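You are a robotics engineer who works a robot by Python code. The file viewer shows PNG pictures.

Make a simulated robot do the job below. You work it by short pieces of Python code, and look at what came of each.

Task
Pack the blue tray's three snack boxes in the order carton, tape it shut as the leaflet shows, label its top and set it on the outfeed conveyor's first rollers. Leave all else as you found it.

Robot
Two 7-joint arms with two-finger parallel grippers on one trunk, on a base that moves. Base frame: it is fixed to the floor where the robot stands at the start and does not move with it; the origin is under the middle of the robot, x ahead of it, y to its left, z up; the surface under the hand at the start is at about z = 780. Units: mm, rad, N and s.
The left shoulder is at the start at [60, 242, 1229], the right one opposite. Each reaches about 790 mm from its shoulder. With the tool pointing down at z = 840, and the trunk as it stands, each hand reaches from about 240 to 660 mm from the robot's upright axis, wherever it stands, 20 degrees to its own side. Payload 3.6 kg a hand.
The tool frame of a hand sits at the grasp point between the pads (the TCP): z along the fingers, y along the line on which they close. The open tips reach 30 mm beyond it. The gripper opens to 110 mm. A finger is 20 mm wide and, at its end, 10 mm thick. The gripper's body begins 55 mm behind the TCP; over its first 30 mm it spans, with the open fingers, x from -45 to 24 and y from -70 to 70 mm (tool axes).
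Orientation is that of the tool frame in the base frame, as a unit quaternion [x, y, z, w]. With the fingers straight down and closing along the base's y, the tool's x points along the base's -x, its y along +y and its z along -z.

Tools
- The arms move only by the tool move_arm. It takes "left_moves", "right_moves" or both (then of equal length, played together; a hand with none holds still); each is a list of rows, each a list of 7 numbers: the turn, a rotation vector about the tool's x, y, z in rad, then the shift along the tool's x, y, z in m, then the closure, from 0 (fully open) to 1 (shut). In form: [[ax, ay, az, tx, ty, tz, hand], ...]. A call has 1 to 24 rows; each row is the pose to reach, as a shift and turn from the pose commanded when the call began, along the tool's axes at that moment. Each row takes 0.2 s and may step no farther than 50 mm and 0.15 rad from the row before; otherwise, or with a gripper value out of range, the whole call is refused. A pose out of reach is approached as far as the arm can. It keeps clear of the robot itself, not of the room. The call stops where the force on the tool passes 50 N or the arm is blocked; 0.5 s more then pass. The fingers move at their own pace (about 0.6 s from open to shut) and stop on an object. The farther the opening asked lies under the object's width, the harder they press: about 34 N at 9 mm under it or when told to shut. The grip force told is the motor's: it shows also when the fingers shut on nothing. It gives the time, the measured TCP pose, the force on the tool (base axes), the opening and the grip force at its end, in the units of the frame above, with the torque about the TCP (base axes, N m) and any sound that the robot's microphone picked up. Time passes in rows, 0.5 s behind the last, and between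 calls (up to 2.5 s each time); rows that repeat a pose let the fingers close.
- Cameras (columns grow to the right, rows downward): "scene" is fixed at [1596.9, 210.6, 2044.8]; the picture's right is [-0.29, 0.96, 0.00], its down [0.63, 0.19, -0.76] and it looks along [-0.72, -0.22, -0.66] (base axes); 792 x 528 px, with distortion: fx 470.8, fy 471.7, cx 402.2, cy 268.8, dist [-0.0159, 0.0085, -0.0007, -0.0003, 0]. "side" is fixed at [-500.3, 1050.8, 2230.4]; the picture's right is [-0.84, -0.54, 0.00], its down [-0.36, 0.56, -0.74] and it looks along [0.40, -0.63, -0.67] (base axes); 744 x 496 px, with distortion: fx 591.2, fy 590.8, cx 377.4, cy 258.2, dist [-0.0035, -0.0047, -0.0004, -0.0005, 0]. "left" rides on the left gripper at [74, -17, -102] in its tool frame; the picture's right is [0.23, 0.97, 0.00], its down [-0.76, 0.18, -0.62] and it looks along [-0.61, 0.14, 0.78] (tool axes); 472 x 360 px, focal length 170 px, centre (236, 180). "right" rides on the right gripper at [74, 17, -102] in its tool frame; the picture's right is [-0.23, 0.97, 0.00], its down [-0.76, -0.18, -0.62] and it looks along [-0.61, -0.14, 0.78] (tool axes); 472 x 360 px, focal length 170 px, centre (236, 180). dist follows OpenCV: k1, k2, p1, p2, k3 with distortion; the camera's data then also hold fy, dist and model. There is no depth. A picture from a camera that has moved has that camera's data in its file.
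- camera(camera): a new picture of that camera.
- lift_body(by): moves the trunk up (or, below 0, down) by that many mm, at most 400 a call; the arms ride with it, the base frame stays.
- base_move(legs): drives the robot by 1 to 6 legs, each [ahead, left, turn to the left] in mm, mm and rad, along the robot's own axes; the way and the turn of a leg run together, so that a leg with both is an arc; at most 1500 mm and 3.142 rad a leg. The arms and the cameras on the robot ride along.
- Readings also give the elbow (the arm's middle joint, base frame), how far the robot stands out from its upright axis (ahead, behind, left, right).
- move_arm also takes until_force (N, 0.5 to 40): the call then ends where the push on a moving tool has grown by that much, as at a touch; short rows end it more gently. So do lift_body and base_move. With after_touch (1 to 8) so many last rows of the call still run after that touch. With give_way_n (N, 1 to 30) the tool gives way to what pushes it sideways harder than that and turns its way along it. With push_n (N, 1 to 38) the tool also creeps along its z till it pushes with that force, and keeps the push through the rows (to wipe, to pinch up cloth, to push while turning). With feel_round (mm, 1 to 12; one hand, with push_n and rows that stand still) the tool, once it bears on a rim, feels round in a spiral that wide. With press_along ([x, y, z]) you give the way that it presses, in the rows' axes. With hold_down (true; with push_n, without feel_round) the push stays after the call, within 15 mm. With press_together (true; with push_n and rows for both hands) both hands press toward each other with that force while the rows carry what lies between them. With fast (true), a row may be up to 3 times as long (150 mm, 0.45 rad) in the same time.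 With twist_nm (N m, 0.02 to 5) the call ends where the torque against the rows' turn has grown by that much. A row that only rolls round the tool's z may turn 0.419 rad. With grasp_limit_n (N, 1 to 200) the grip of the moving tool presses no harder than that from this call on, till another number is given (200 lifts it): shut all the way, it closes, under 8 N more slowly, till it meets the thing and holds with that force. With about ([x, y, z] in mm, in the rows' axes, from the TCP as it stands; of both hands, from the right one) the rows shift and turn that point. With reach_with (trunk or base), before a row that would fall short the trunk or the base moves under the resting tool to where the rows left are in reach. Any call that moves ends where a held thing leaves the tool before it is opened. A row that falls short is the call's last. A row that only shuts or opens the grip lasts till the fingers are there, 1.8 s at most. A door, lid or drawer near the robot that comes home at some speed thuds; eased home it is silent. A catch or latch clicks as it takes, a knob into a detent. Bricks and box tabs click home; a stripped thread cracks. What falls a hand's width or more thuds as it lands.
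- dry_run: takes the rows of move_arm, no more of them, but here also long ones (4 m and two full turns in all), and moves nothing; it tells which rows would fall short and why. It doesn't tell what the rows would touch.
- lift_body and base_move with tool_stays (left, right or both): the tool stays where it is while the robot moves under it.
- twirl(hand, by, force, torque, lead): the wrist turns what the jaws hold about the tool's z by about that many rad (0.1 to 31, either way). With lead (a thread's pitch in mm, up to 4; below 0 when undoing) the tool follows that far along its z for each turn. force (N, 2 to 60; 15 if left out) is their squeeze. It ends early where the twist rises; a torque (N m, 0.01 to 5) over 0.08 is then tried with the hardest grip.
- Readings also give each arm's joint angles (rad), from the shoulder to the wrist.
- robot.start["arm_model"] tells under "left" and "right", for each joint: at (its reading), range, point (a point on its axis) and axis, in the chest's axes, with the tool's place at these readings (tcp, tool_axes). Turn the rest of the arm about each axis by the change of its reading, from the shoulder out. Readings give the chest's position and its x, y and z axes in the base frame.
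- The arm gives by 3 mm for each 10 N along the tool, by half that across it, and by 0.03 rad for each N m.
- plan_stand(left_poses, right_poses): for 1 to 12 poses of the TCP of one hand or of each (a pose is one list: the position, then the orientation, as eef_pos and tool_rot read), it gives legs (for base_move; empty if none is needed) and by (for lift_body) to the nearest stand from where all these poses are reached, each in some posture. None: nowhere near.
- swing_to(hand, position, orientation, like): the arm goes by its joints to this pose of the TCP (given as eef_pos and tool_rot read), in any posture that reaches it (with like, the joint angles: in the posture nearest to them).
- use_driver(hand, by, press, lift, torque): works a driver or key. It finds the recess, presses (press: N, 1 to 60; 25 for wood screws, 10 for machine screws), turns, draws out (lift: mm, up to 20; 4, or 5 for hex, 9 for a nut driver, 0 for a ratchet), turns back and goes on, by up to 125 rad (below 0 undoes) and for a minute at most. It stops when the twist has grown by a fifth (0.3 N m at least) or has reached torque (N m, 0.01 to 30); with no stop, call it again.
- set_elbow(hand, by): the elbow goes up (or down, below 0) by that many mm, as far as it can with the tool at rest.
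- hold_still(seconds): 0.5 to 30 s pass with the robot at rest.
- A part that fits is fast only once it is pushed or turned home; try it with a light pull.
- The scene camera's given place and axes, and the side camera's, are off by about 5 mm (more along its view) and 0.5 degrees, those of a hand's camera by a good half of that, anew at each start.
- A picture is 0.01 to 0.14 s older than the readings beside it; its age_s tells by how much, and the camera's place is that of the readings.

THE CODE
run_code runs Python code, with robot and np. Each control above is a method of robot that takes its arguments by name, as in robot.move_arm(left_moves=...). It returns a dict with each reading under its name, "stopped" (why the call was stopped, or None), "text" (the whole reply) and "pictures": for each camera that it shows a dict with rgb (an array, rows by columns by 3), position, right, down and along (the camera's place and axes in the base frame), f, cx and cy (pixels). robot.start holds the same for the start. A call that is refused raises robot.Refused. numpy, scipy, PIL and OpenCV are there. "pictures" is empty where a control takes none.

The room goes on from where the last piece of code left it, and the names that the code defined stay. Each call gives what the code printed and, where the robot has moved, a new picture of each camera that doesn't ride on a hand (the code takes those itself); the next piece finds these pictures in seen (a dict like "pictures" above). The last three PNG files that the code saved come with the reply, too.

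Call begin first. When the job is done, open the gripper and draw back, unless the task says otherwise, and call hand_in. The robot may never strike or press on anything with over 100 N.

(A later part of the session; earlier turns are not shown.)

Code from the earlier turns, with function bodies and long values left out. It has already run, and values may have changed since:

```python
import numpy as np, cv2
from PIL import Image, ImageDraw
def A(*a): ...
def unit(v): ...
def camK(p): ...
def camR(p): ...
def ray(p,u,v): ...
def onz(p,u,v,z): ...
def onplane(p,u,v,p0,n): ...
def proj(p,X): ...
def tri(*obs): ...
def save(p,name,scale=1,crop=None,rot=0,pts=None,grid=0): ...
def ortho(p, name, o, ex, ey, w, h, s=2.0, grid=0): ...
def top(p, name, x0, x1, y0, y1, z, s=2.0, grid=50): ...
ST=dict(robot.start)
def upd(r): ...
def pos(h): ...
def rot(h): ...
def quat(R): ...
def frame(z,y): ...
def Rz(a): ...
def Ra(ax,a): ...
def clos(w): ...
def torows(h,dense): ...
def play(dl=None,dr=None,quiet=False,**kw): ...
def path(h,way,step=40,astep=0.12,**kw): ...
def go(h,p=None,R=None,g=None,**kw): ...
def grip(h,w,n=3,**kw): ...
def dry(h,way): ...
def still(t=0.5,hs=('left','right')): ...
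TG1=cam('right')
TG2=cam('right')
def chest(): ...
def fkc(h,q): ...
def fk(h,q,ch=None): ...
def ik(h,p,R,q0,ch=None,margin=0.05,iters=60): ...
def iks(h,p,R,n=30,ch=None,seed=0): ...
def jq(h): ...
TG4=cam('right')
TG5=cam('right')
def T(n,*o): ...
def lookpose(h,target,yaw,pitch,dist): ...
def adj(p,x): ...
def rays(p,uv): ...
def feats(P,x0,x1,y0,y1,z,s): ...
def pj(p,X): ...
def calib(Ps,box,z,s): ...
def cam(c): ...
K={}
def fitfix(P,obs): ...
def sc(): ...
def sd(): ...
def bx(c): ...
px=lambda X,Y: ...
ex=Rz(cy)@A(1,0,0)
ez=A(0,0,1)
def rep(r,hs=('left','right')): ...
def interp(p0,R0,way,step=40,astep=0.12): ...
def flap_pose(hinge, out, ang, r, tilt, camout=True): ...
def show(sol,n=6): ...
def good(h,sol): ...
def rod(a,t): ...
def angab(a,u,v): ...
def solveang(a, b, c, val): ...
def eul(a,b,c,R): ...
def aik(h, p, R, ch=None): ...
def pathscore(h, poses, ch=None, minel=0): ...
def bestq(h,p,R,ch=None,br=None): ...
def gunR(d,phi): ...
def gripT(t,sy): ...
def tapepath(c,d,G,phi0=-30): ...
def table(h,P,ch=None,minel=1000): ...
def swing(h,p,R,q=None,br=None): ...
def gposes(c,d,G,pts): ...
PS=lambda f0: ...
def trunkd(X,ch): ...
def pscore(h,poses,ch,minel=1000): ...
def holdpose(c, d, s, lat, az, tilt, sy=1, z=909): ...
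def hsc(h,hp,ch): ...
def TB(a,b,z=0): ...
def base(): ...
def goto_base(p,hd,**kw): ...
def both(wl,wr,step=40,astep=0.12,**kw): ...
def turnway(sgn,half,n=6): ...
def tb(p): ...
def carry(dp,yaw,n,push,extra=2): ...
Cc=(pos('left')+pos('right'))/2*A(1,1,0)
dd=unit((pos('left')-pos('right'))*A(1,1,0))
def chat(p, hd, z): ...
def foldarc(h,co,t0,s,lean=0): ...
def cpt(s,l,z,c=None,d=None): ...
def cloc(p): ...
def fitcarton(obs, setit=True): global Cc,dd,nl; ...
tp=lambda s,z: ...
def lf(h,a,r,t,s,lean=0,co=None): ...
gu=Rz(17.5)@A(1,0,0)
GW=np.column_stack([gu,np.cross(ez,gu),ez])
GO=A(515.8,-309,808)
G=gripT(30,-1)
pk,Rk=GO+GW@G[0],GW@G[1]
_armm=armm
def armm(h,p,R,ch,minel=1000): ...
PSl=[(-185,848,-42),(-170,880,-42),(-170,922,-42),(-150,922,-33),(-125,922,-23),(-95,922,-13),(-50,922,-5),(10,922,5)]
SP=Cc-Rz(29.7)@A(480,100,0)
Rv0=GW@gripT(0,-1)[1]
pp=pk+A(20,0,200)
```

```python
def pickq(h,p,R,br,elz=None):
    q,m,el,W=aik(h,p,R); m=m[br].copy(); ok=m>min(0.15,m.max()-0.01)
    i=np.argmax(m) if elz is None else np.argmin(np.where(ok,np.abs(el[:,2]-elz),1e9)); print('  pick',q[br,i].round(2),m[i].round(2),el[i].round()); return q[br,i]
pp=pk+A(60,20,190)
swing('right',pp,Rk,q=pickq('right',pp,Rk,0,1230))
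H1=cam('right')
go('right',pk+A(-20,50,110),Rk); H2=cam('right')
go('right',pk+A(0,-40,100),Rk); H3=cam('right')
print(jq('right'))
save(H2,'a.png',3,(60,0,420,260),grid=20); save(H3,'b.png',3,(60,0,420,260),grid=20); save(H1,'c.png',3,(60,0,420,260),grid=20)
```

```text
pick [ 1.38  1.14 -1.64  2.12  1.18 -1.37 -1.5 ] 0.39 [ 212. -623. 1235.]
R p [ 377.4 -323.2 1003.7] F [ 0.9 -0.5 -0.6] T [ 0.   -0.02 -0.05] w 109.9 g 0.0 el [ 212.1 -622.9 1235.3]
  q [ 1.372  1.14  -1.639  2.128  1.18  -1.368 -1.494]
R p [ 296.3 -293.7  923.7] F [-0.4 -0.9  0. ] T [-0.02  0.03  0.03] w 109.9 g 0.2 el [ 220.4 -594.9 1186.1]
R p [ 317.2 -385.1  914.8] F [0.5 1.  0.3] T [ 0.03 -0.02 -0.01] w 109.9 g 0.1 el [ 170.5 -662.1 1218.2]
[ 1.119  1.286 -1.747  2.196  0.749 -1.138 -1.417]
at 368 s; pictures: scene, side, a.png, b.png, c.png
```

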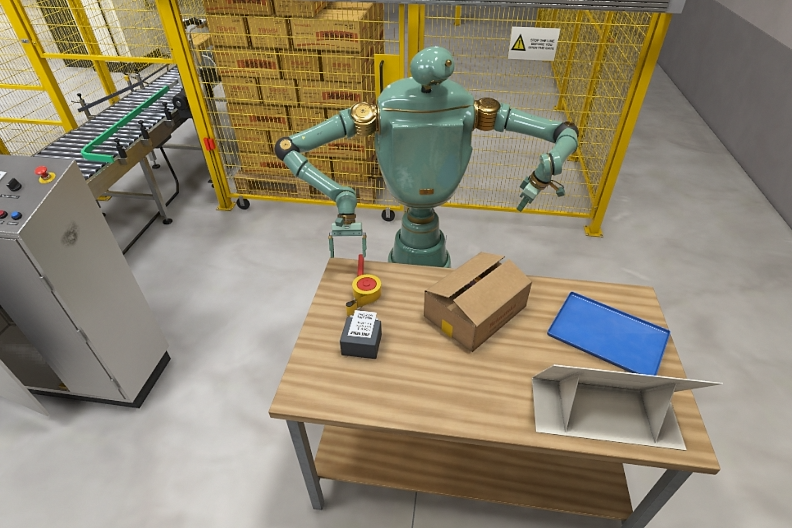

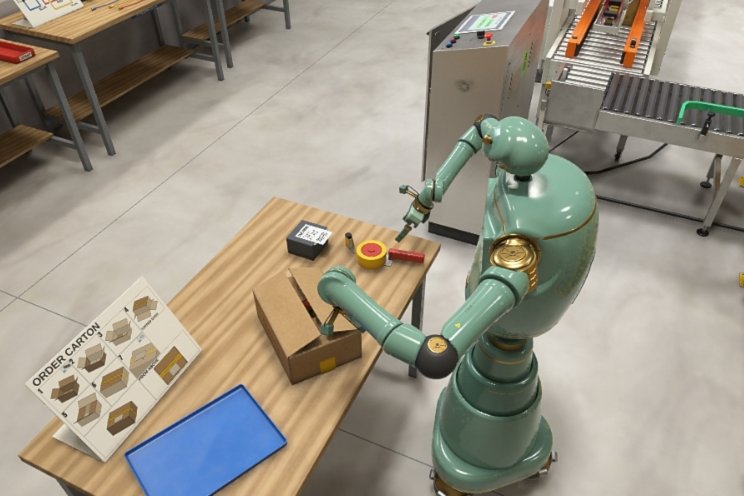

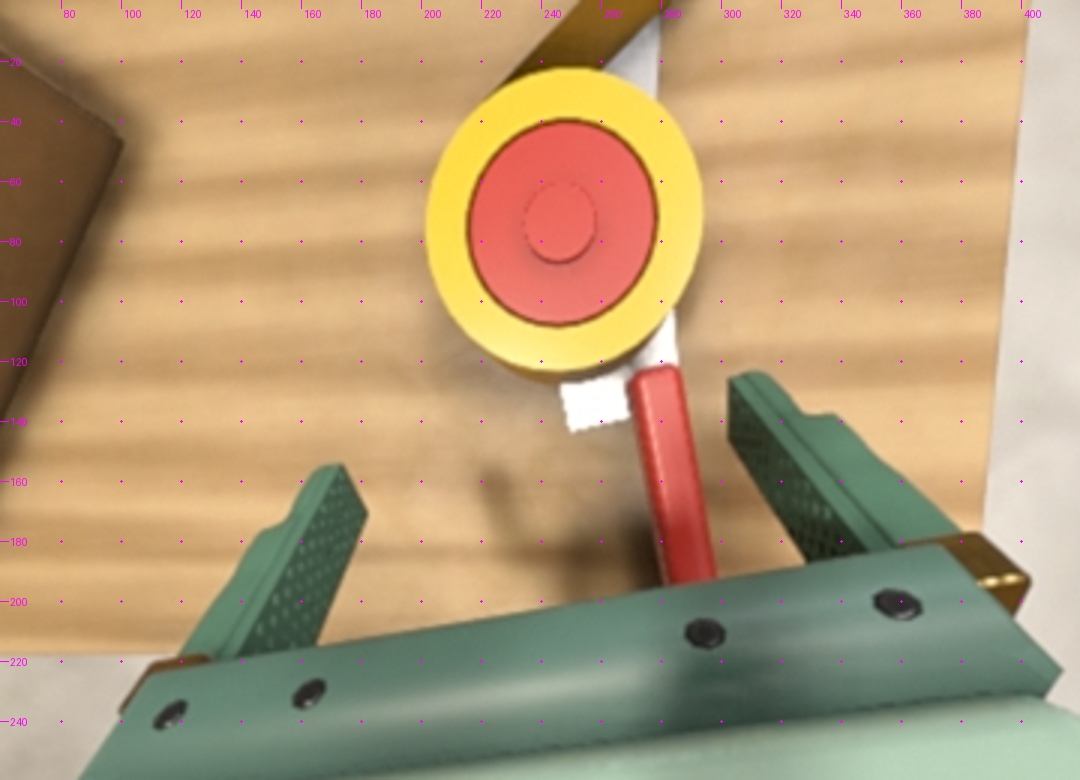

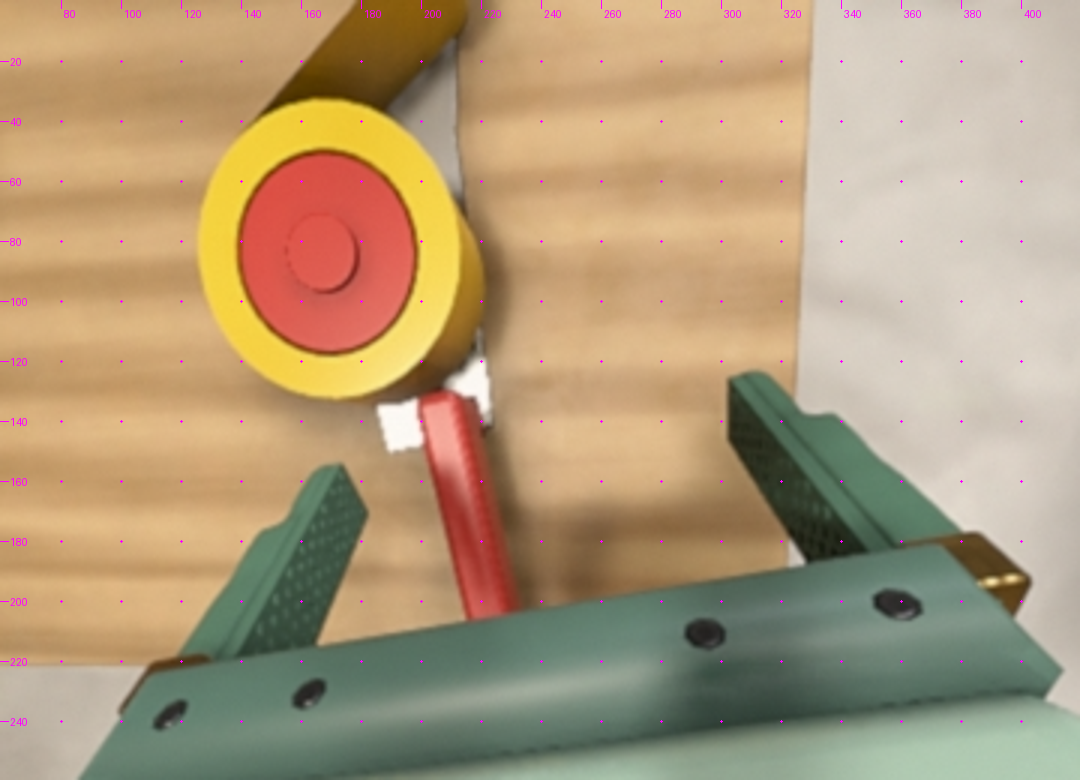

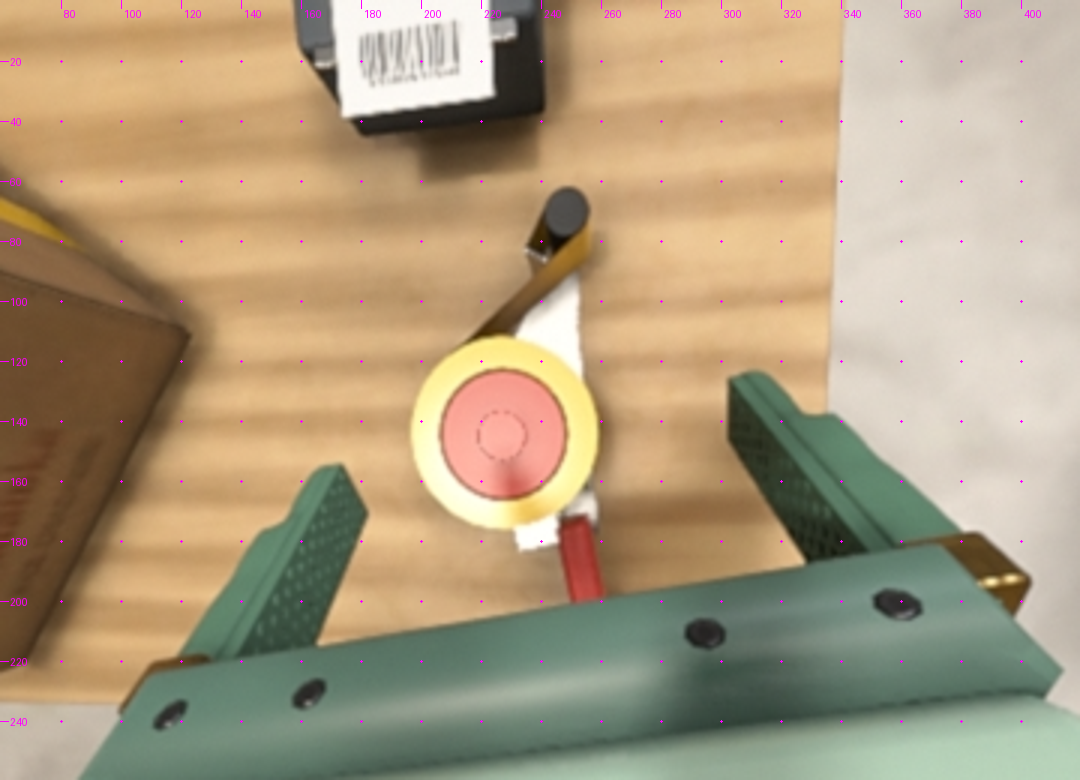

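```python
gl=lambda p:GW.T@(A(p)-GO)
hf=T('handle front top',(H2,279,123),(H3,206,131.5),(H1,250.7,173),(TG2,174,44.5),(TG1,204,93.5)); print(gl(hf))
hb=T('hub',(H2,246.3,73.5),(H3,166.5,83.5),(H1,226.7,144.7),(TG2,224,80)); print(gl(hb))
print(gl(T('roller',(H1,248.7,70),(TG4,261,66.5),(TG5,272.5,171.5))))
print(gl(T('plate corner',(H2,249,143.5),(H3,189,150),(H1,232.3,183))))
print('blade',gl(K['blade']))
D=sd()
W=Image.new('RGB',(1260,800))
for i,(P,z) in enumerate([(H2,hf[2]-2),(H3,hf[2]-2),(TG1,hf[2]-2)]):
    im=Image.fromarray(ortho(P,None,GO*A(1,1,0)+ez*z+GW@A(-60,100,0),-GW[:,1],-GW[:,0],130,250,3.2)); d=ImageDraw.Draw(im)
    for u in range(-60,-310,-20):
        d.text((2,(-60-u)*3.2),str(u),fill=(255,0,255))
        for v in range(-20,100,10): X=(100-v)*3.2;Y=(-60-u)*3.2; d.ellipse([X-1,Y-1,X+1,Y+1],fill=(0,255,255)); d.text((X,2),str(v),fill=(255,0,255))
    W.paste(im,(i*420,0))
W.save('a.png'); save(D,'b.png',10,(335,225,435,280),pts=[GO+GW@A(u,27,w) for u in(-170,-290) for w in(-16,16)])
```

```text
handle front top [ 349.4   -331.193  823.204] [0.7, 0.5, 2.4, 1.4, 2.7]
[-165.372   28.871   15.204]
hub [ 397.406 -285.31   839.686] [0.7, 0.6, 0.2, 0.9]
[-105.791   58.196   31.686]
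roller [ 516.514 -308.533  834.467] [0.2, 0.5, 0.7]
[ 0.821  0.23  26.467]
plate corner [ 321.663 -294.8    786.347] [0.4, 0.4, 0.1]
[-180.882   71.921  -21.653]
blade [-11.68   25.235  27.621]
at 368 s; pictures: a.png, b.png
```

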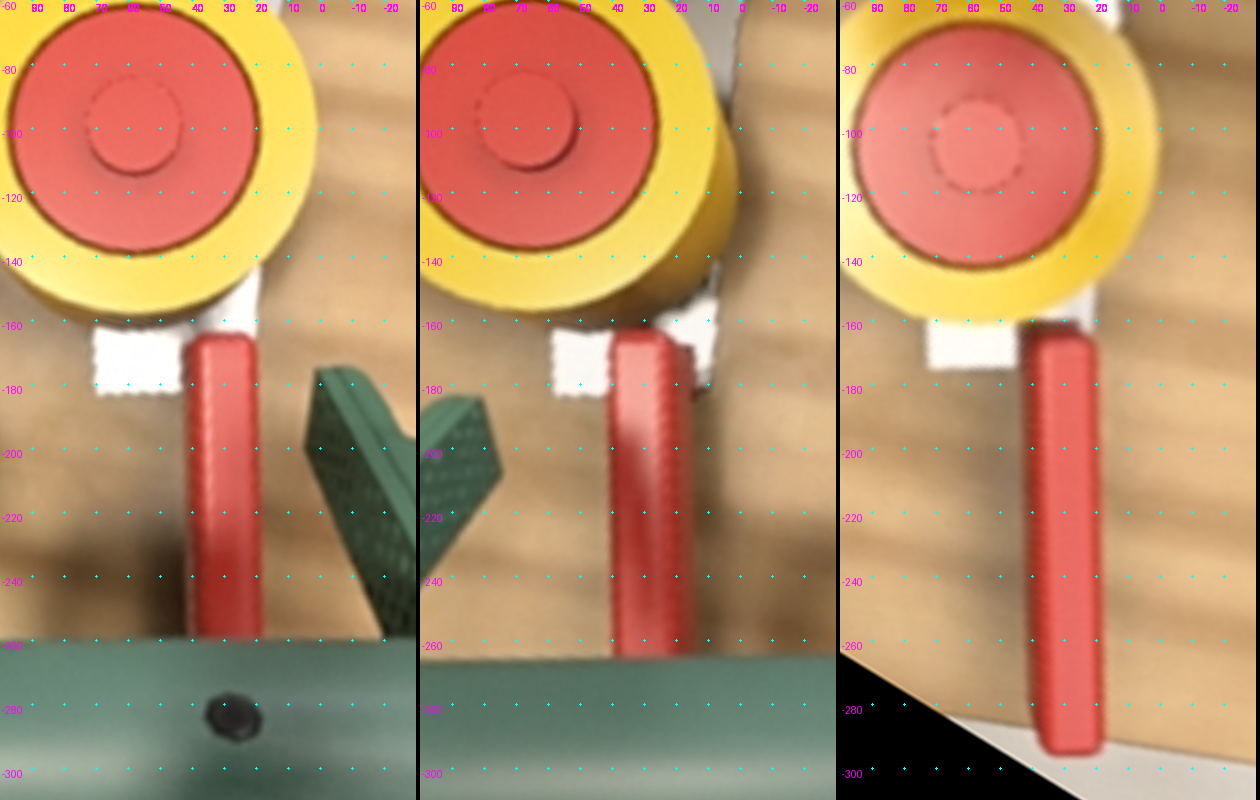

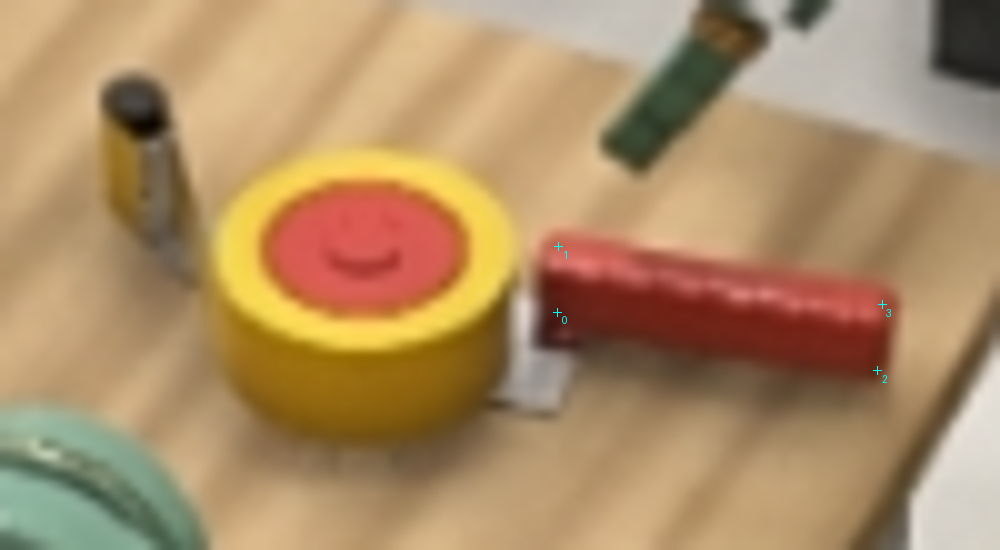

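```python
GO=A(516.2,-308.8,810)
pk=GO+GW@A(-199,30,7)
path('right',[(pk+ez*70-gu*15,Rk,clos(55)),(pk+ez*45-gu*10,Rk,None)])
r=go('right',pk,Rk,until_force=5,step=10)
P=cam('right'); save(P,'a.png',2)
if not r['stopped']:
    grip('right',0,n=5,grasp_limit_n=200)
    P=cam('right'); save(P,'b.png',2); HG0=P
    still(0.6,'right')
    PKp,PKR=pos('right'),rot('right'); PKbase=base(); PKchest=chest(); PKq=jq('right')
```

```text
R p [ 307.9 -341.5  861.4] F [ 1.  -0.7 -0.6] T [-0.03 -0.01  0.02] w 55.7 g 0.1 el [ 200.  -617.2 1173. ]
R p [ 318.7 -339.5  818.4] F [-0.9 -0.2 -0.6] T [ 0.   -0.01 -0.01] w 55.7 g 0.1 el [ 197.1 -600.7 1151.1]
R p [ 317.6 -340.3  816.9] F [-1.1  0.5 -0.2] T [-0.04  0.01  0.08] w 21.8 g 33.5 el [ 195.1 -603.2 1149. ]
R p [ 317.7 -340.3  816.9] F [-0.5  0.9 -0.5] T [-0.02  0.    0.05] w 21.8 g 33.7 el [ 195.1 -603.2 1149. ]
at 376 s; pictures: scene, side, a.png, b.png
```

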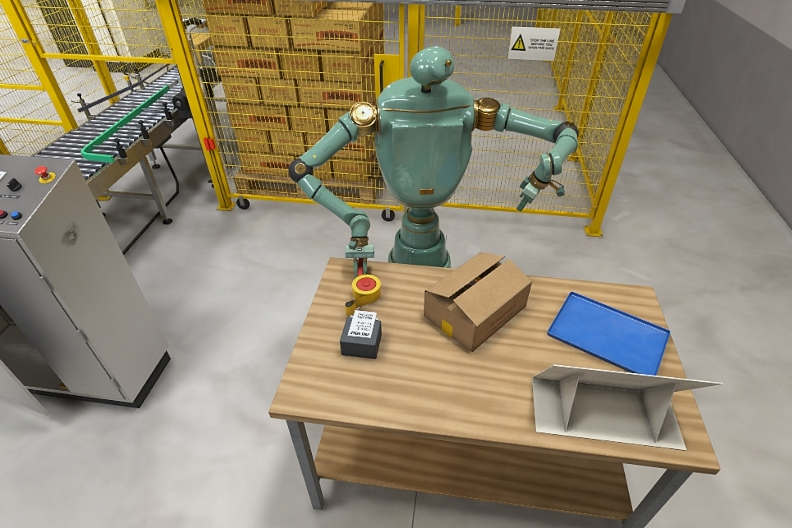

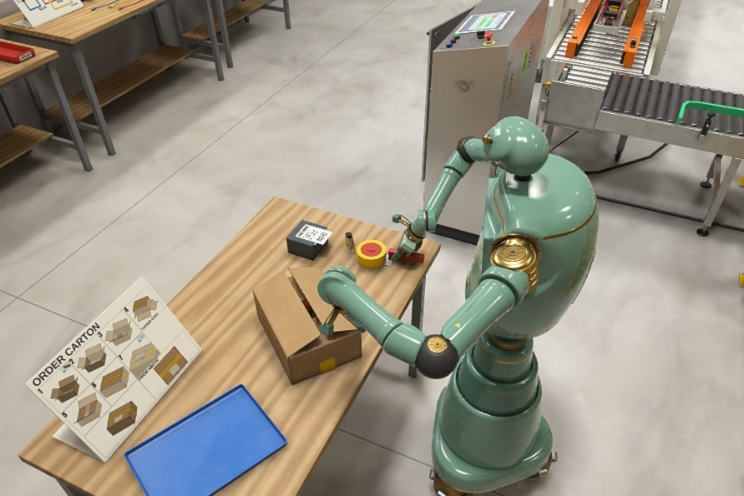

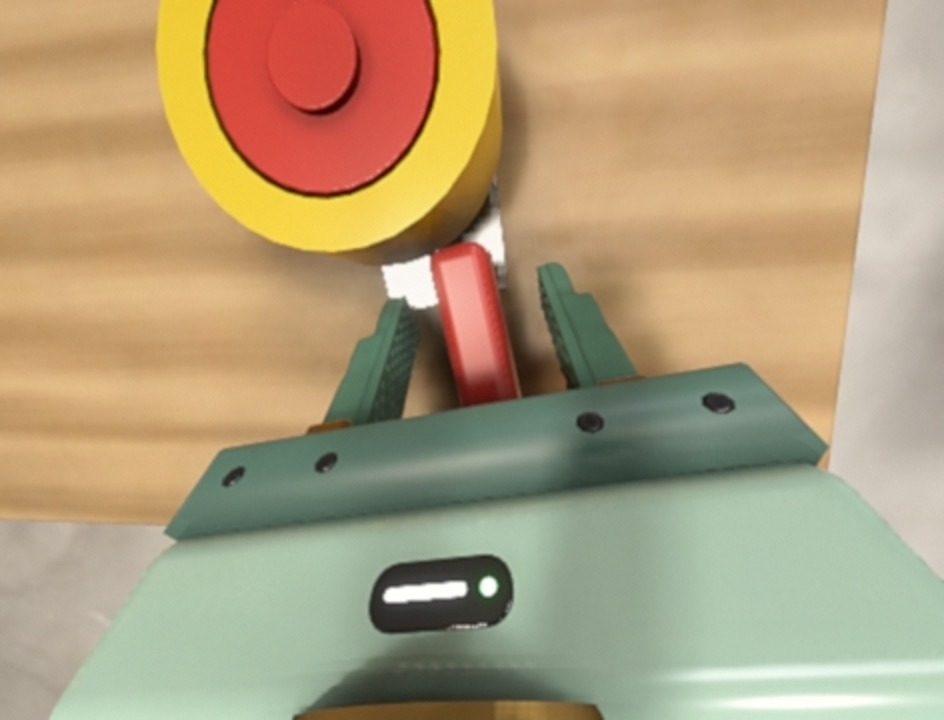

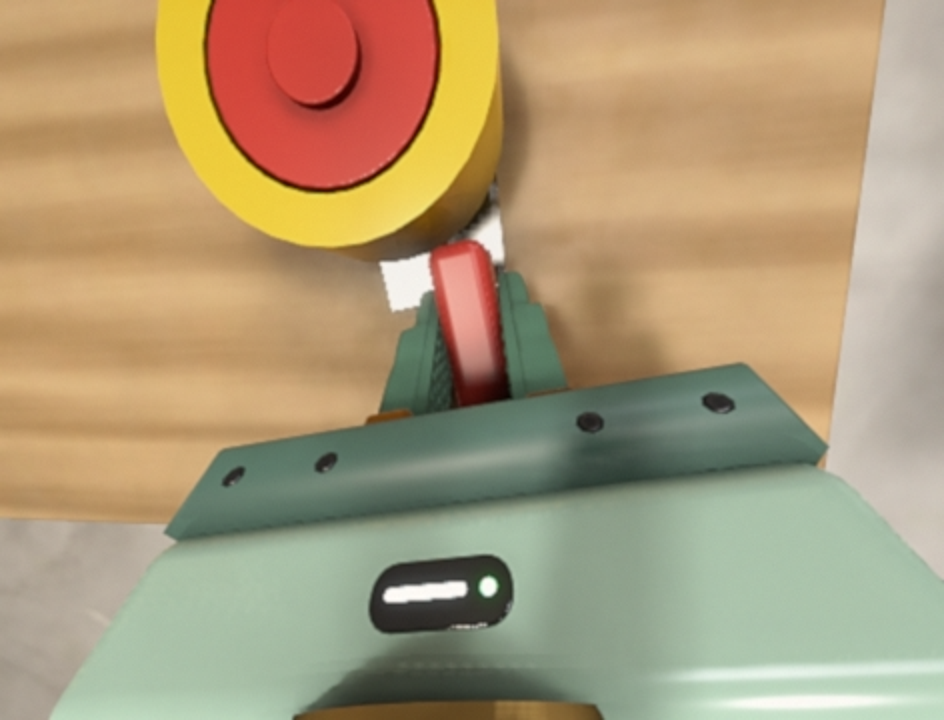

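```python
# gun pose in the tool frame
TG_p=PKR.T@(GO-PKp); TG_R=PKR.T@GW
G=(GW.T@(PKp-GO),GW.T@PKR); print(G[0],G[1])
def redc(P):
    im=P['rgb'].astype(int); r_,g_,b_=im[...,0],im[...,1],im[...,2]
    m=((r_>g_*1.6)&(r_>70)&(g_<b_*1.45+12)).astype('u1'); m[112:]=0; m[:,250:]=0; m[:,70:][...]; m[:,:70]=0
    n,lab,st,ce=cv2.connectedComponentsWithStats(m); i=1+np.argmax(st[1:,4])
    cs,_=cv2.findContours((lab==i).astype('u1'),cv2.RETR_EXTERNAL,cv2.CHAIN_APPROX_NONE); c=max(cs,key=len)[:,0]; c=c[c[:,1]>1]
    (x,y),(a,b),an=cv2.fitEllipse(c.astype('f4')); return A(x,y,a,b).round(1)
print(redc(HG0))
go('right',PKp+ez*40,step=8)
still(1,'right'); P=cam('right'); print(redc(P)); save(P,'a.png',2)
```

```text
[-198.785   29.648    6.9  ] [[ 0.867 -0.002  0.498]
 [-0.002 -1.    -0.001]
 [ 0.498 -0.    -0.867]]
[160.7  24.8 113.1 137.1]
R p [ 318.3 -341.   857.5] F [-0.6  1.2 -4.6] T [-0.18  0.27 -0.04] w 21.8 g 34.2 el [ 199.7 -616.1 1170.5]
R p [ 317.1 -340.4  858.4] F [-0.8  0.3 -4.2] T [-0.2  0.3  0. ] w 21.8 g 34.3 el [ 195.3 -615.5 1169.7]
[160.9  25.2 112.6 136. ]
at 380 s; pictures: scene, side, a.png
```

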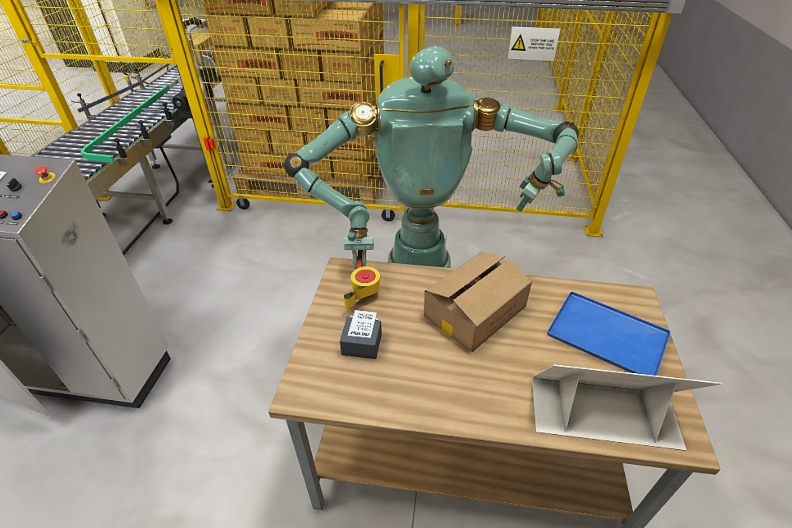

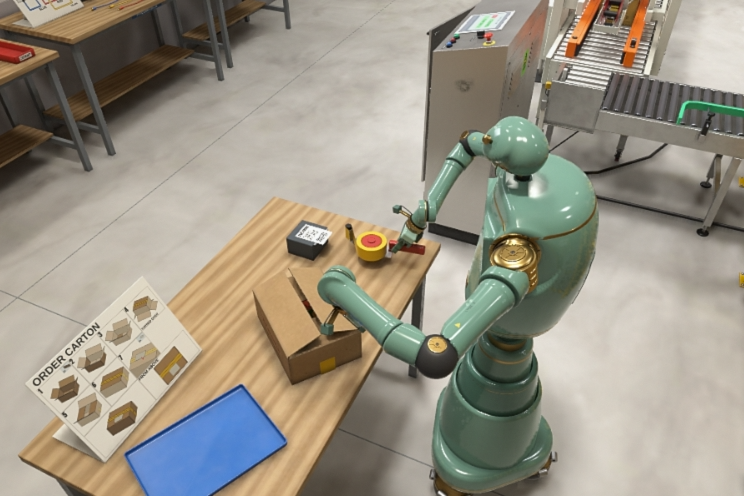

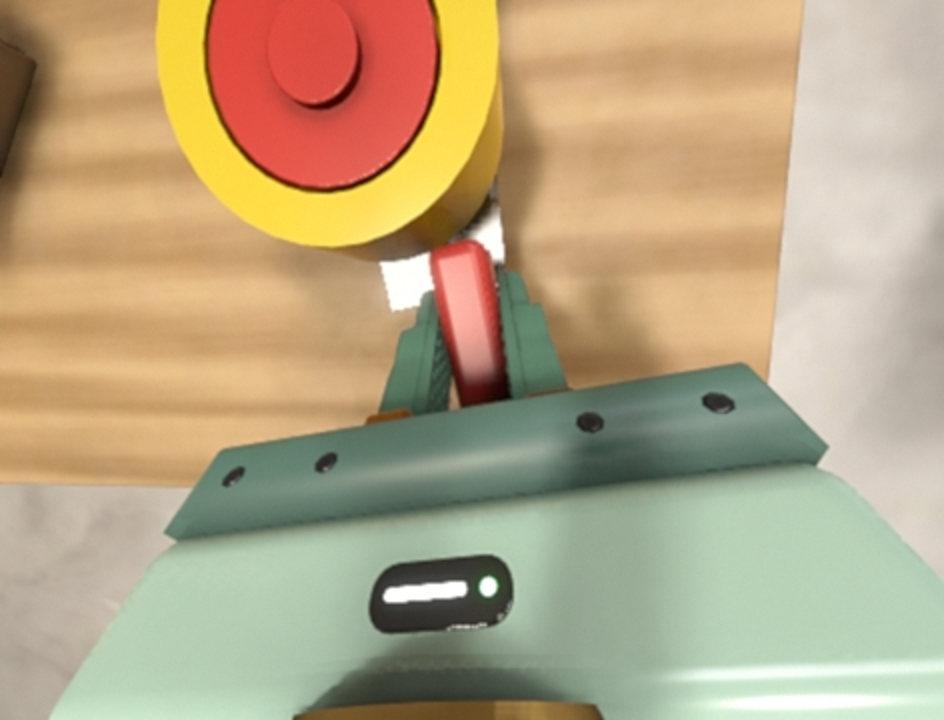

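```python
def gp(s,z,phi,lat=0):
    Rg=gunR(dd,phi); o=cpt(s,lat,z); return o+Rg@G[0],Rg@G[1]
def gun():
    R=rot('right')@G[1].T; o=pos('right')-R@G[0]; return o,R
def gstate():
    o,R=gun(); l=cloc(o); phi=np.degrees(np.arctan2(-R[:,0]@dd,-R[2,0])); 
    return 's %.1f lat %.1f z %.1f phi %.1f yaw %.1f roll %.1f'%(*l,phi,np.degrees(R[:,2]@dd),np.degrees(R[2,2]))
def restand(p,R,sp,hd):
    x,y,h=base(); Q=Rz(np.degrees(h)-hd); return A(x,y,0)+Q@(p-sp*A(1,1,0)),Q@R
pre=restand(*gp(-200,1000,-25),SP,29.7); print(pre[0])
way=[(PKp+A(30,0,170),PKR,None),(pre[0],pre[1],None)]
for p,R,g in interp(pos('right'),rot('right'),way,60,0.2):
    Rg=R@G[1].T; o=p-Rg@G[0]; print(o.round(),(o+Rg@A(-106,58,0)).round(),table('right',[(p,R)],None,1000))
r=dry('right',way)
```

```text
[ 483.992 -143.634 1167.631]
[ 526. -309.  894.] [ 407. -285.  894.]  [ 0.4 -0.0]
[ 536. -309.  937.] [ 417. -285.  937.]  [ 0.3  0.0]
[ 546. -309.  980.] [ 428. -285.  980.]  [ 0.3  0.1]
[ 556. -322.  973.] [ 442. -283.  988.]  [ 0.4  0.3]
[ 560. -333.  965.] [ 454. -282.  994.]  [ 0.4  0.4]
[ 559. -341.  955.] [ 465. -280.  999.]  [ 0.5  0.5]
[ 554. -345.  944.] [ 473. -277. 1003.]  [ 0.6  0.6]
[ 545. -346.  934.] [ 480. -274. 1006.]  [ 0.6  0.6]
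[ 532. -342.  924.] [ 484. -270. 1009.]  [ 0.7  0.7]
[ 516. -333.  917.] [ 487. -264. 1011.]  [ 0.7  0.7]
[ 499. -320.  911.] [ 488. -257. 1014.]  [ 0.8  0.8]
[ 480. -301.  909.] [ 488. -247. 1017.]  [ 0.8  0.8]
[ 462. -277.  910.] [ 487. -236. 1021.]  [ 0.9  0.9]
[ 444. -250.  915.] [ 485. -223. 1026.]  [ 0.9  0.9]
[ 429. -218.  924.] [ 482. -207. 1032.]  [ 0.9  0.8]
[ 416. -184.  937.] [ 480. -190. 1039.]  [ 0.9  0.6]
[ 407. -147.  954.] [ 478. -171. 1048.]  [ 0.9  0.5]
[ 401. -109.  975.] [ 477. -151. 1059.]  [ 0.9  0.4]
[ 401.  -70. 1000.] [ 478. -130. 1072.]  [ 0.9  0.3]
dry: every row is in reach
at 382 s; pictures: scene, side
```

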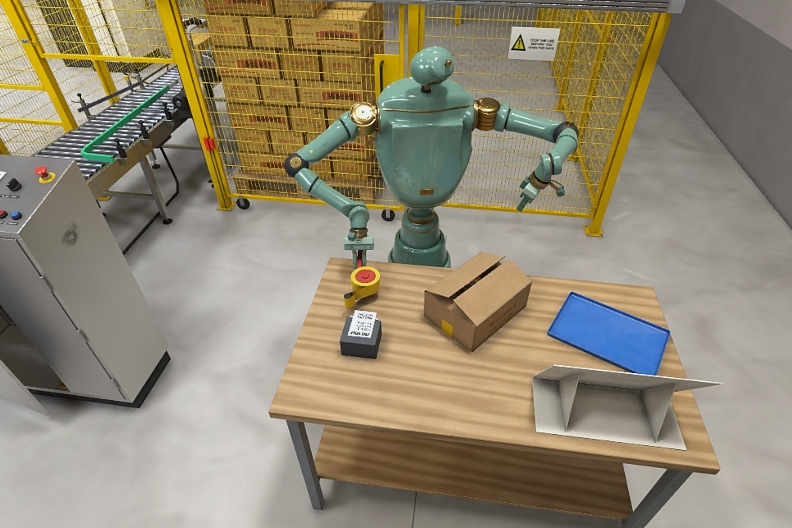

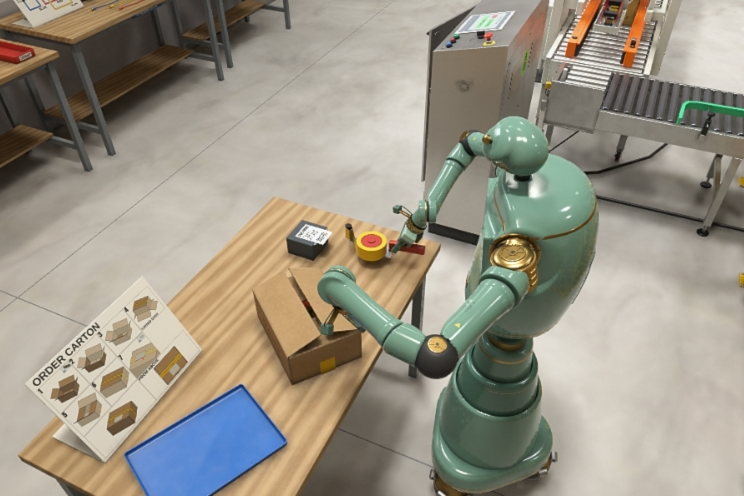

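```python
path('right',way,step=25,astep=0.08)
print(redc(cam('right')))
goto_base(SP,29.7)
print(gstate(),jq('right'),jq('left'),ST['chest position'])
for sy in(1,-1):
    for tl in (25,40):
        hp=holdpose(Cc,dd,70,0,0,tl,sy,z=912); print(sy,tl,hp[1][:,0],table('left',[hp]))
```

```text
R p [ 484.9 -143.1 1170.1] F [-0.7 -0.9 -5. ] T [-0.12 -0.06  0.02] w 21.8 g 33.5 el [ 262.  -544.1 1263.1]
[161.5  38.4 105.8 115.2]
L p [ 197.4  276.3 1094.8] F [ 0.2  0.3 -0.2] T [-0.03 -0.01 -0.01] w 0.0 g 26.6 el [ -80.4  346.3 1255.3]
R p [ 630.4  -35.8 1168.1] F [-0.8  0.4 -3.6] T [-0.06 -0.05  0.01] w 21.8 g 33.9 el [ 460.1 -466.2 1262.8]
  base [  -0.9   -200.2      0.516] aim [  -0.979 -197.253] 0.5183627878423158
s -199.1 lat 0.7 z 1000.7 phi -25.1 yaw 0.2 roll 0.1 [ 1.562  0.857 -1.524  1.592  1.698 -0.525  0.574] [ 1.436  1.143 -1.319  1.801 -1.972  2.03   0.892] [22.1, -185.7, 1280.2]
1 25 [ 0.783 -0.457  0.423]  [ 0.2  0.6]
1 40 [ 0.661 -0.386  0.643]  [ 0.2  0.6]
-1 25 [-0.783  0.457 -0.423]  [ 0.6  0.4]
-1 40 [-0.661  0.386 -0.643]  [ 0.6  0.5]
at 398 s; pictures: scene, side
```

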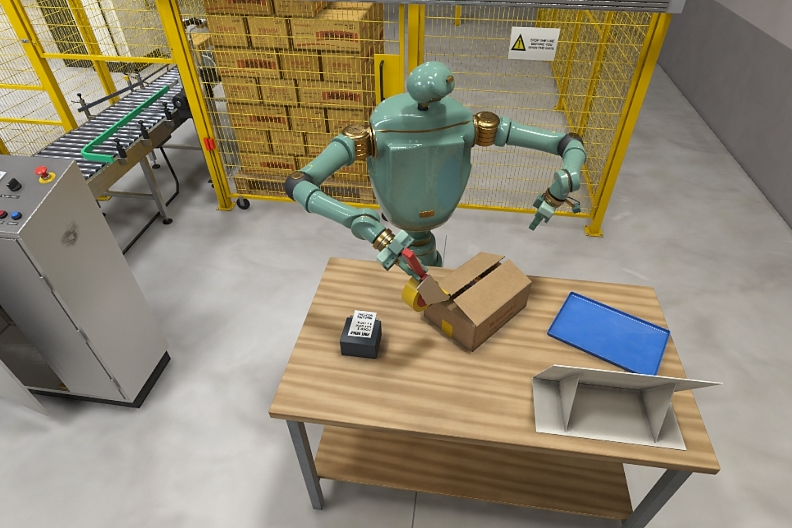

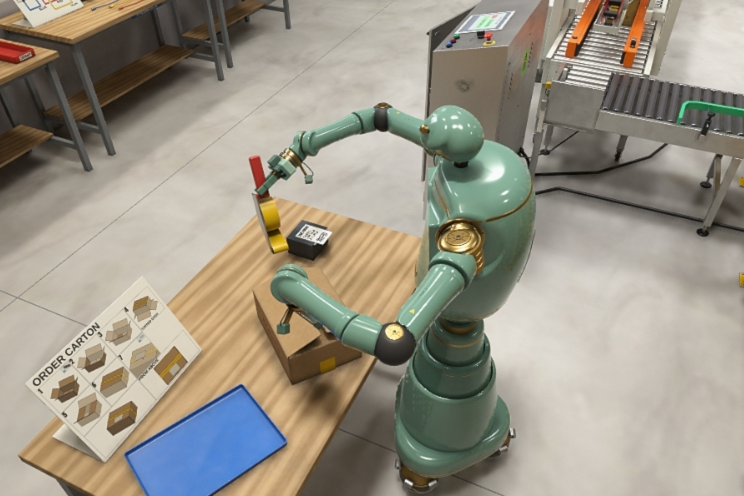

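```python
P=cam('right')
def edges(P,name=None):
    im=np.array(Image.fromarray(P['rgb']).resize((944,720),Image.BICUBIC)).astype(float); im=(255*(im/255)**0.7).astype('u1')
    e=cv2.Canny(cv2.resize(HG0['rgb'],(944,720),interpolation=cv2.INTER_CUBIC),40,100); im[e>0]=(0,255,255); im=im[:440,120:660]
    if name: Image.fromarray(im).resize((1080,880)).save(name)
    return im
edges(P,'a.png')
```

```text
at 400 s; pictures: a.png
```

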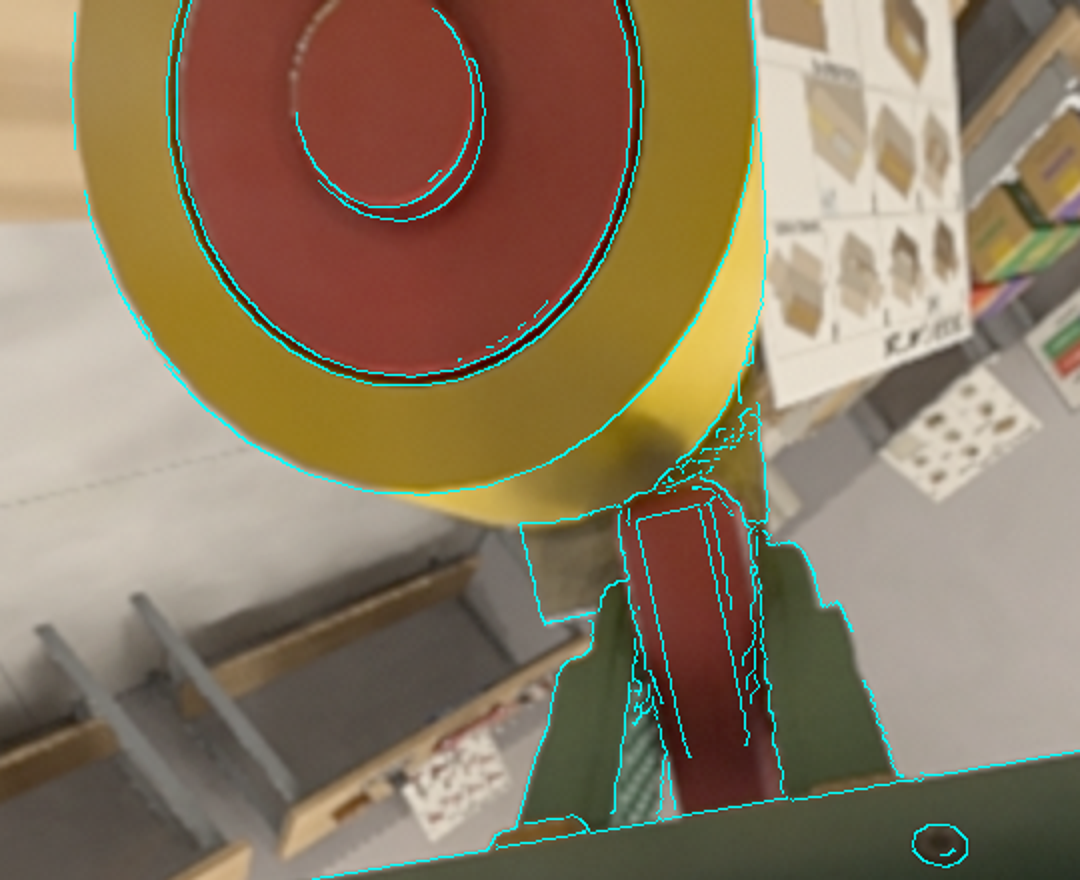

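```python
EH=-15.3; EP=Cc-Rz(EH)@A(600,-75,0); print(EP,tb(EP))
def arcpose(p0,h0,p1,h1,t):
    dh=np.radians(h1-h0); dp=Rz(-h0)@(p1-p0)
    V=lambda a:np.array([[np.sin(a),-(1-np.cos(a))],[1-np.cos(a),np.sin(a)]])/a
    v=np.linalg.solve(V(dh),dp[:2]); q=V(dh*t+1e-9)@v*t
    return p0+Rz(h0)@A(q[0],q[1],0),h0+(h1-h0)*t
for s,ph in ((-10,0),(20,10),(40,20)):
  for z in (1280,1345,1405):
    o=''
    for t in np.linspace(0,1,7):
        sp,hd=arcpose(SP,29.7,EP,EH,t); ch=chat(sp,hd,z)
        q,m,el,W=armm('right',*gp(s,922,ph),ch); i=np.argmax(m[0]); o+=' %.2f(%4.0f,%.1f)'%(max(m[0,i],-1),el[i,2],q[0,i,5])
    print(s,ph,z,o)
print([tb(arcpose(SP,29.7,EP,EH,t)[0]).round() for t in np.linspace(0,1,5)])
PEl=[(20,922,10),(30,922,20),(55,922,30),(85,922,40),(125,922,49),(171,922,57),(171,880,57),(171,840,57),(171,840,40),(171,840,25)]
ch=chat(EP,EH,1405)
for p,R in gposes(Cc,dd,G,PEl):
    q,m,el,W=armm('right',p,R,ch); i=np.argmax(m[0]); ok=m[0]>0.05; print(m[0,i].round(2),q[0,i].round(2),el[i].round(),el[ok,2].min().round(),el[ok,2].max().round())
```

```text
[-192.526  358.096    0.   ] [-508.867  272.302    0.   ]
-10 0 1280  0.54(1083,-1.6) 0.52(1047,-1.5) 0.58(1043,-1.5) 0.69(1064,-1.4) 0.87(1116,-1.1) 0.92(1160,-1.1) 0.59(1134,-1.7)
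-10 0 1345  0.66(1167,-1.3) 0.65(1113,-1.2) 0.71(1119,-1.1) 0.83(1143,-1.0) 0.84(1170,-0.9) 0.77(1182,-1.1) 0.35(1190,-1.8)
-10 0 1405  0.69(1247,-1.2) 0.78(1205,-0.9) 0.76(1173,-0.9) 0.75(1173,-0.9) 0.79(1201,-0.9) 0.60(1201,-1.3) 0.02(1267,-1.6)
20 10 1280  0.48(1205,-1.7) 0.50(1066,-1.7) 0.46(1031,-1.6) 0.48(1026,-1.6) 0.58(1036,-1.5) 0.74(1070,-1.4) 0.96(1137,-1.1)
20 10 1345  0.49(1217,-1.6) 0.62(1164,-1.4) 0.58(1096,-1.3) 0.61(1090,-1.2) 0.71(1110,-1.1) 0.88(1148,-1.0) 0.91(1191,-1.0)
20 10 1405  0.48(1231,-1.4) 0.66(1244,-1.2) 0.71(1173,-1.0) 0.74(1166,-0.9) 0.78(1164,-0.9) 0.83(1190,-0.9) 0.79(1211,-1.1)
40 20 1280  0.26(1182,-2.0) 0.46(1196,-1.8) 0.42(1031,-1.7) 0.37(1004,-1.6) 0.39(1002,-1.7) 0.49(1011,-1.7) 0.65(1040,-1.6)
40 20 1345  0.28(1198,-1.8) 0.48(1191,-1.6) 0.54(1098,-1.4) 0.50(1060,-1.3) 0.52(1064,-1.3) 0.62(1081,-1.3) 0.80(1115,-1.2)
40 20 1405  0.29(1218,-1.6) 0.49(1208,-1.5) 0.67(1219,-1.2) 0.63(1131,-1.0) 0.65(1127,-1.0) 0.76(1145,-1.0) 0.84(1170,-1.0)
[array([-402., -305.,    0.]), array([-471., -172.,    0.]), array([-513.,  -27.,    0.]), array([-525.,  123.,    0.]), array([-509.,  272.,    0.])]
0.79 [ 0.81  0.41 -0.76  1.24  1.86 -1.08 -0.88] [ -42.  -43. 1211.] 1166.0 1409.0
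0.84 [ 0.64  0.47 -0.73  1.54  1.6  -0.94 -0.85] [ -85.  -51. 1184.] 1130.0 1377.0
0.71 [ 0.33  0.35 -0.5   1.8   1.29 -1.02 -0.89] [-145.   -4. 1128.] 1103.0 1409.0
0.53 [ 0.03  0.18 -0.36  1.98  1.1  -1.05 -1.14] [-215.   66. 1096.] 1092.0 1384.0
0.42 [-0.22  0.14 -0.4   2.09  0.95 -0.86 -1.42] [-286.  100. 1097.] 1097.0 1340.0
0.4 [ 0.12  0.63 -1.17  2.12 -0.48 -0.52  0.06] [-238.  -49. 1139.] 1113.0 1277.0
0.52 [ 0.41  0.65 -1.56  1.96 -0.85 -0.68  0.7 ] [-177.  -69. 1158.] 1111.0 1247.0
0.51 [ 0.43  0.6  -1.64  1.8  -1.04 -0.69  0.94] [-167.  -58. 1152.] 1108.0 1229.0
0.58 [ 0.92  0.63 -1.98  1.93 -0.64 -0.73  1.21] [ -78.  -93. 1228.] 1099.0 1293.0
0.62 [ 0.01  0.29 -0.5   1.89  1.15 -0.93 -0.99] [-230.   39. 1101.] 1091.0 1340.0
at 400 s; pictures: none, as the robot has not moved
```

```python
r=upd(robot.lift_body(by=130)); print(ST['chest position'],gstate())
way=[(*gp(s,1000,ph),None) for s,ph in((-200,-25),(-100,-10),(20,10))]
way=[(*gp(-200,1030,-25),None)]+[(*gp(s,1000,ph),None) for s,ph in((-100,-10),(20,10))]
r=dry('right',way)
if 'every row' in r['text']:
    go('left',pos('left')+Rz(29.7)@A(-40,60,0))
    path('right',way); print(gstate(),jq('right'))
```

```text
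[4.5, -195.0, 1410.1] s -197.5 lat 1.6 z 1130.3 phi -25.1 yaw 0.2 roll 0.1
dry: every row is in reach
L p [ 133.7  308.8 1224.4] F [-0.1 -0.3  0.3] T [-0.04  0.03  0.  ] w 0.0 g 26.9 el [-144.5  332.7 1386.3]
R p [ 343.4  134.3 1200.4] F [-1.   0.1 -3.4] T [0.05 0.1  0.04] w 21.8 g 34.0 el [ 340.1 -259.7 1209. ]
s 18.7 lat -1.2 z 999.5 phi 9.8 yaw -0.0 roll 0.0 [ 0.857  0.021 -1.234  1.766  0.442 -1.599  1.26 ]
at 409 s; pictures: scene, side
```

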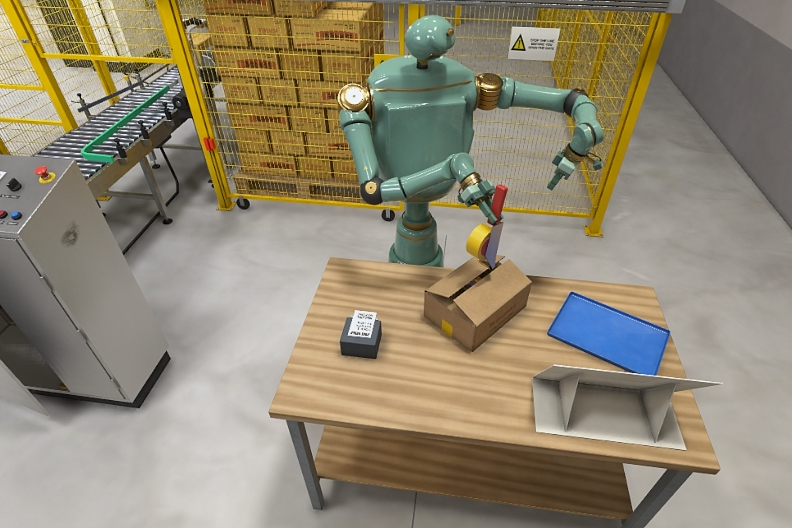

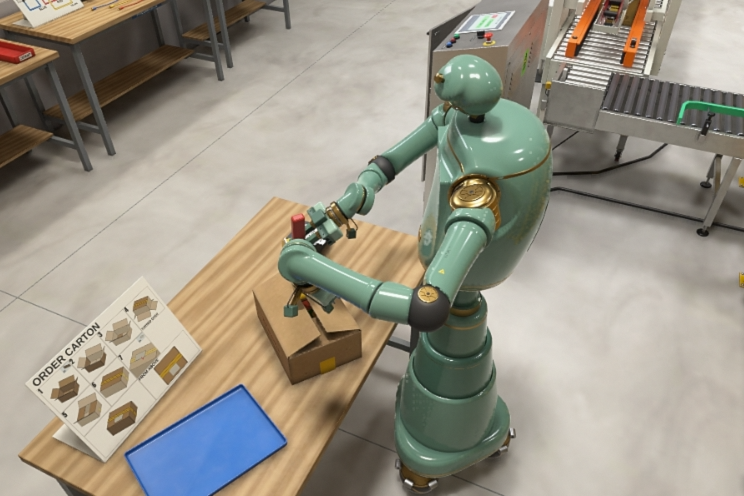

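```python
for t in (0.25,0.5,0.75,1.0):
    sp,hd=arcpose(SP,29.7,EP,EH,t); t0=ST['clock']
    r=goto_base(sp,hd,tool_stays='right'); print(gstate(),jq('right'),round(ST['clock']-t0,1),ST['chest position'][2])
    if r['stopped']: break
```

```text
L p [ 135.1  400.2 1223.9] F [0.7 0.6 0.5] T [ 0.02  0.01 -0.04] w 0.0 g 26.6 el [-131.2  476.4 1388.9]
R p [ 339.8  138.  1199.9] F [-0.2 -0.9 -4. ] T [ 0.04  0.13 -0.01] w 21.8 g 34.1 el [ 266.9 -277.8 1228.9]
  base [-92.3   -77.      0.325] aim [-89.219 -75.377] 0.3220132469929538
s 22.1 lat -1.9 z 999.0 phi 10.2 yaw 0.3 roll 0.2 [ 0.923  0.3   -1.236  1.913  0.579 -1.314  1.047] 5.7 1410.8
L p [ 166.2  480.2 1224.1] F [ 0.   0.4 -0.5] T [ 0.02 -0.01  0.01] w 0.0 g 26.7 el [ -82.7  610.4 1388.2]
R p [ 339.8  136.8 1200.4] F [ 0.6 -0.3 -5.3] T [ 0.05  0.12 -0.02] w 21.8 g 33.5 el [ 166.1 -273.9 1265.4]
  base [-147.1     64.       0.126] aim [-151.986   61.371] 0.1256637061435917
s 21.4 lat -0.6 z 999.5 phi 10.3 yaw 0.5 roll 0.2 [ 1.021  0.529 -1.267  1.904  0.78  -0.927  0.703] 3.9 1412.1
L p [ 203.6  555.  1223.4] F [ 0.   0.2 -0.7] T [ 0.03 -0.01  0.  ] w 0.0 g 26.5 el [ -12.5  731.5 1391.2]
R p [ 342.   134.9 1200.1] F [ 0.2 -0.2 -4.7] T [ 0.04  0.13 -0.03] w 21.8 g 33.9 el [  58.7 -219.7 1323.9]
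  base [-192.1   208.2    -0.07] aim [-186.868  207.737] -0.07068583470577036
s 19.3 lat 0.3 z 999.2 phi 10.0 yaw 0.8 roll 0.4 [ 1.232  0.651 -1.45   1.703  1.323 -0.532  0.035] 3.6 1411.4
L p [ 262.4  622.2 1222.7] F [ 0.   0.3 -0.8] T [0.   0.02 0.01] w 0.0 g 26.3 el [  84.2  833.1 1387.8]
R p [ 340.5  135.9 1200.6] F [ 0.1 -0.4 -4. ] T [0.07 0.13 0.01] w 21.8 g 33.6 el [ -27.  -102.3 1306.8]
  base [-194.3    356.8     -0.266] aim [-192.526  358.096] -0.26703537555513246
s 20.5 lat 0.1 z 999.7 phi 10.2 yaw 0.5 roll 0.3 [ 1.178  0.616 -1.281  1.395  2.119 -0.775 -0.813] 3.6 1410.7
at 426 s; pictures: scene, side
```

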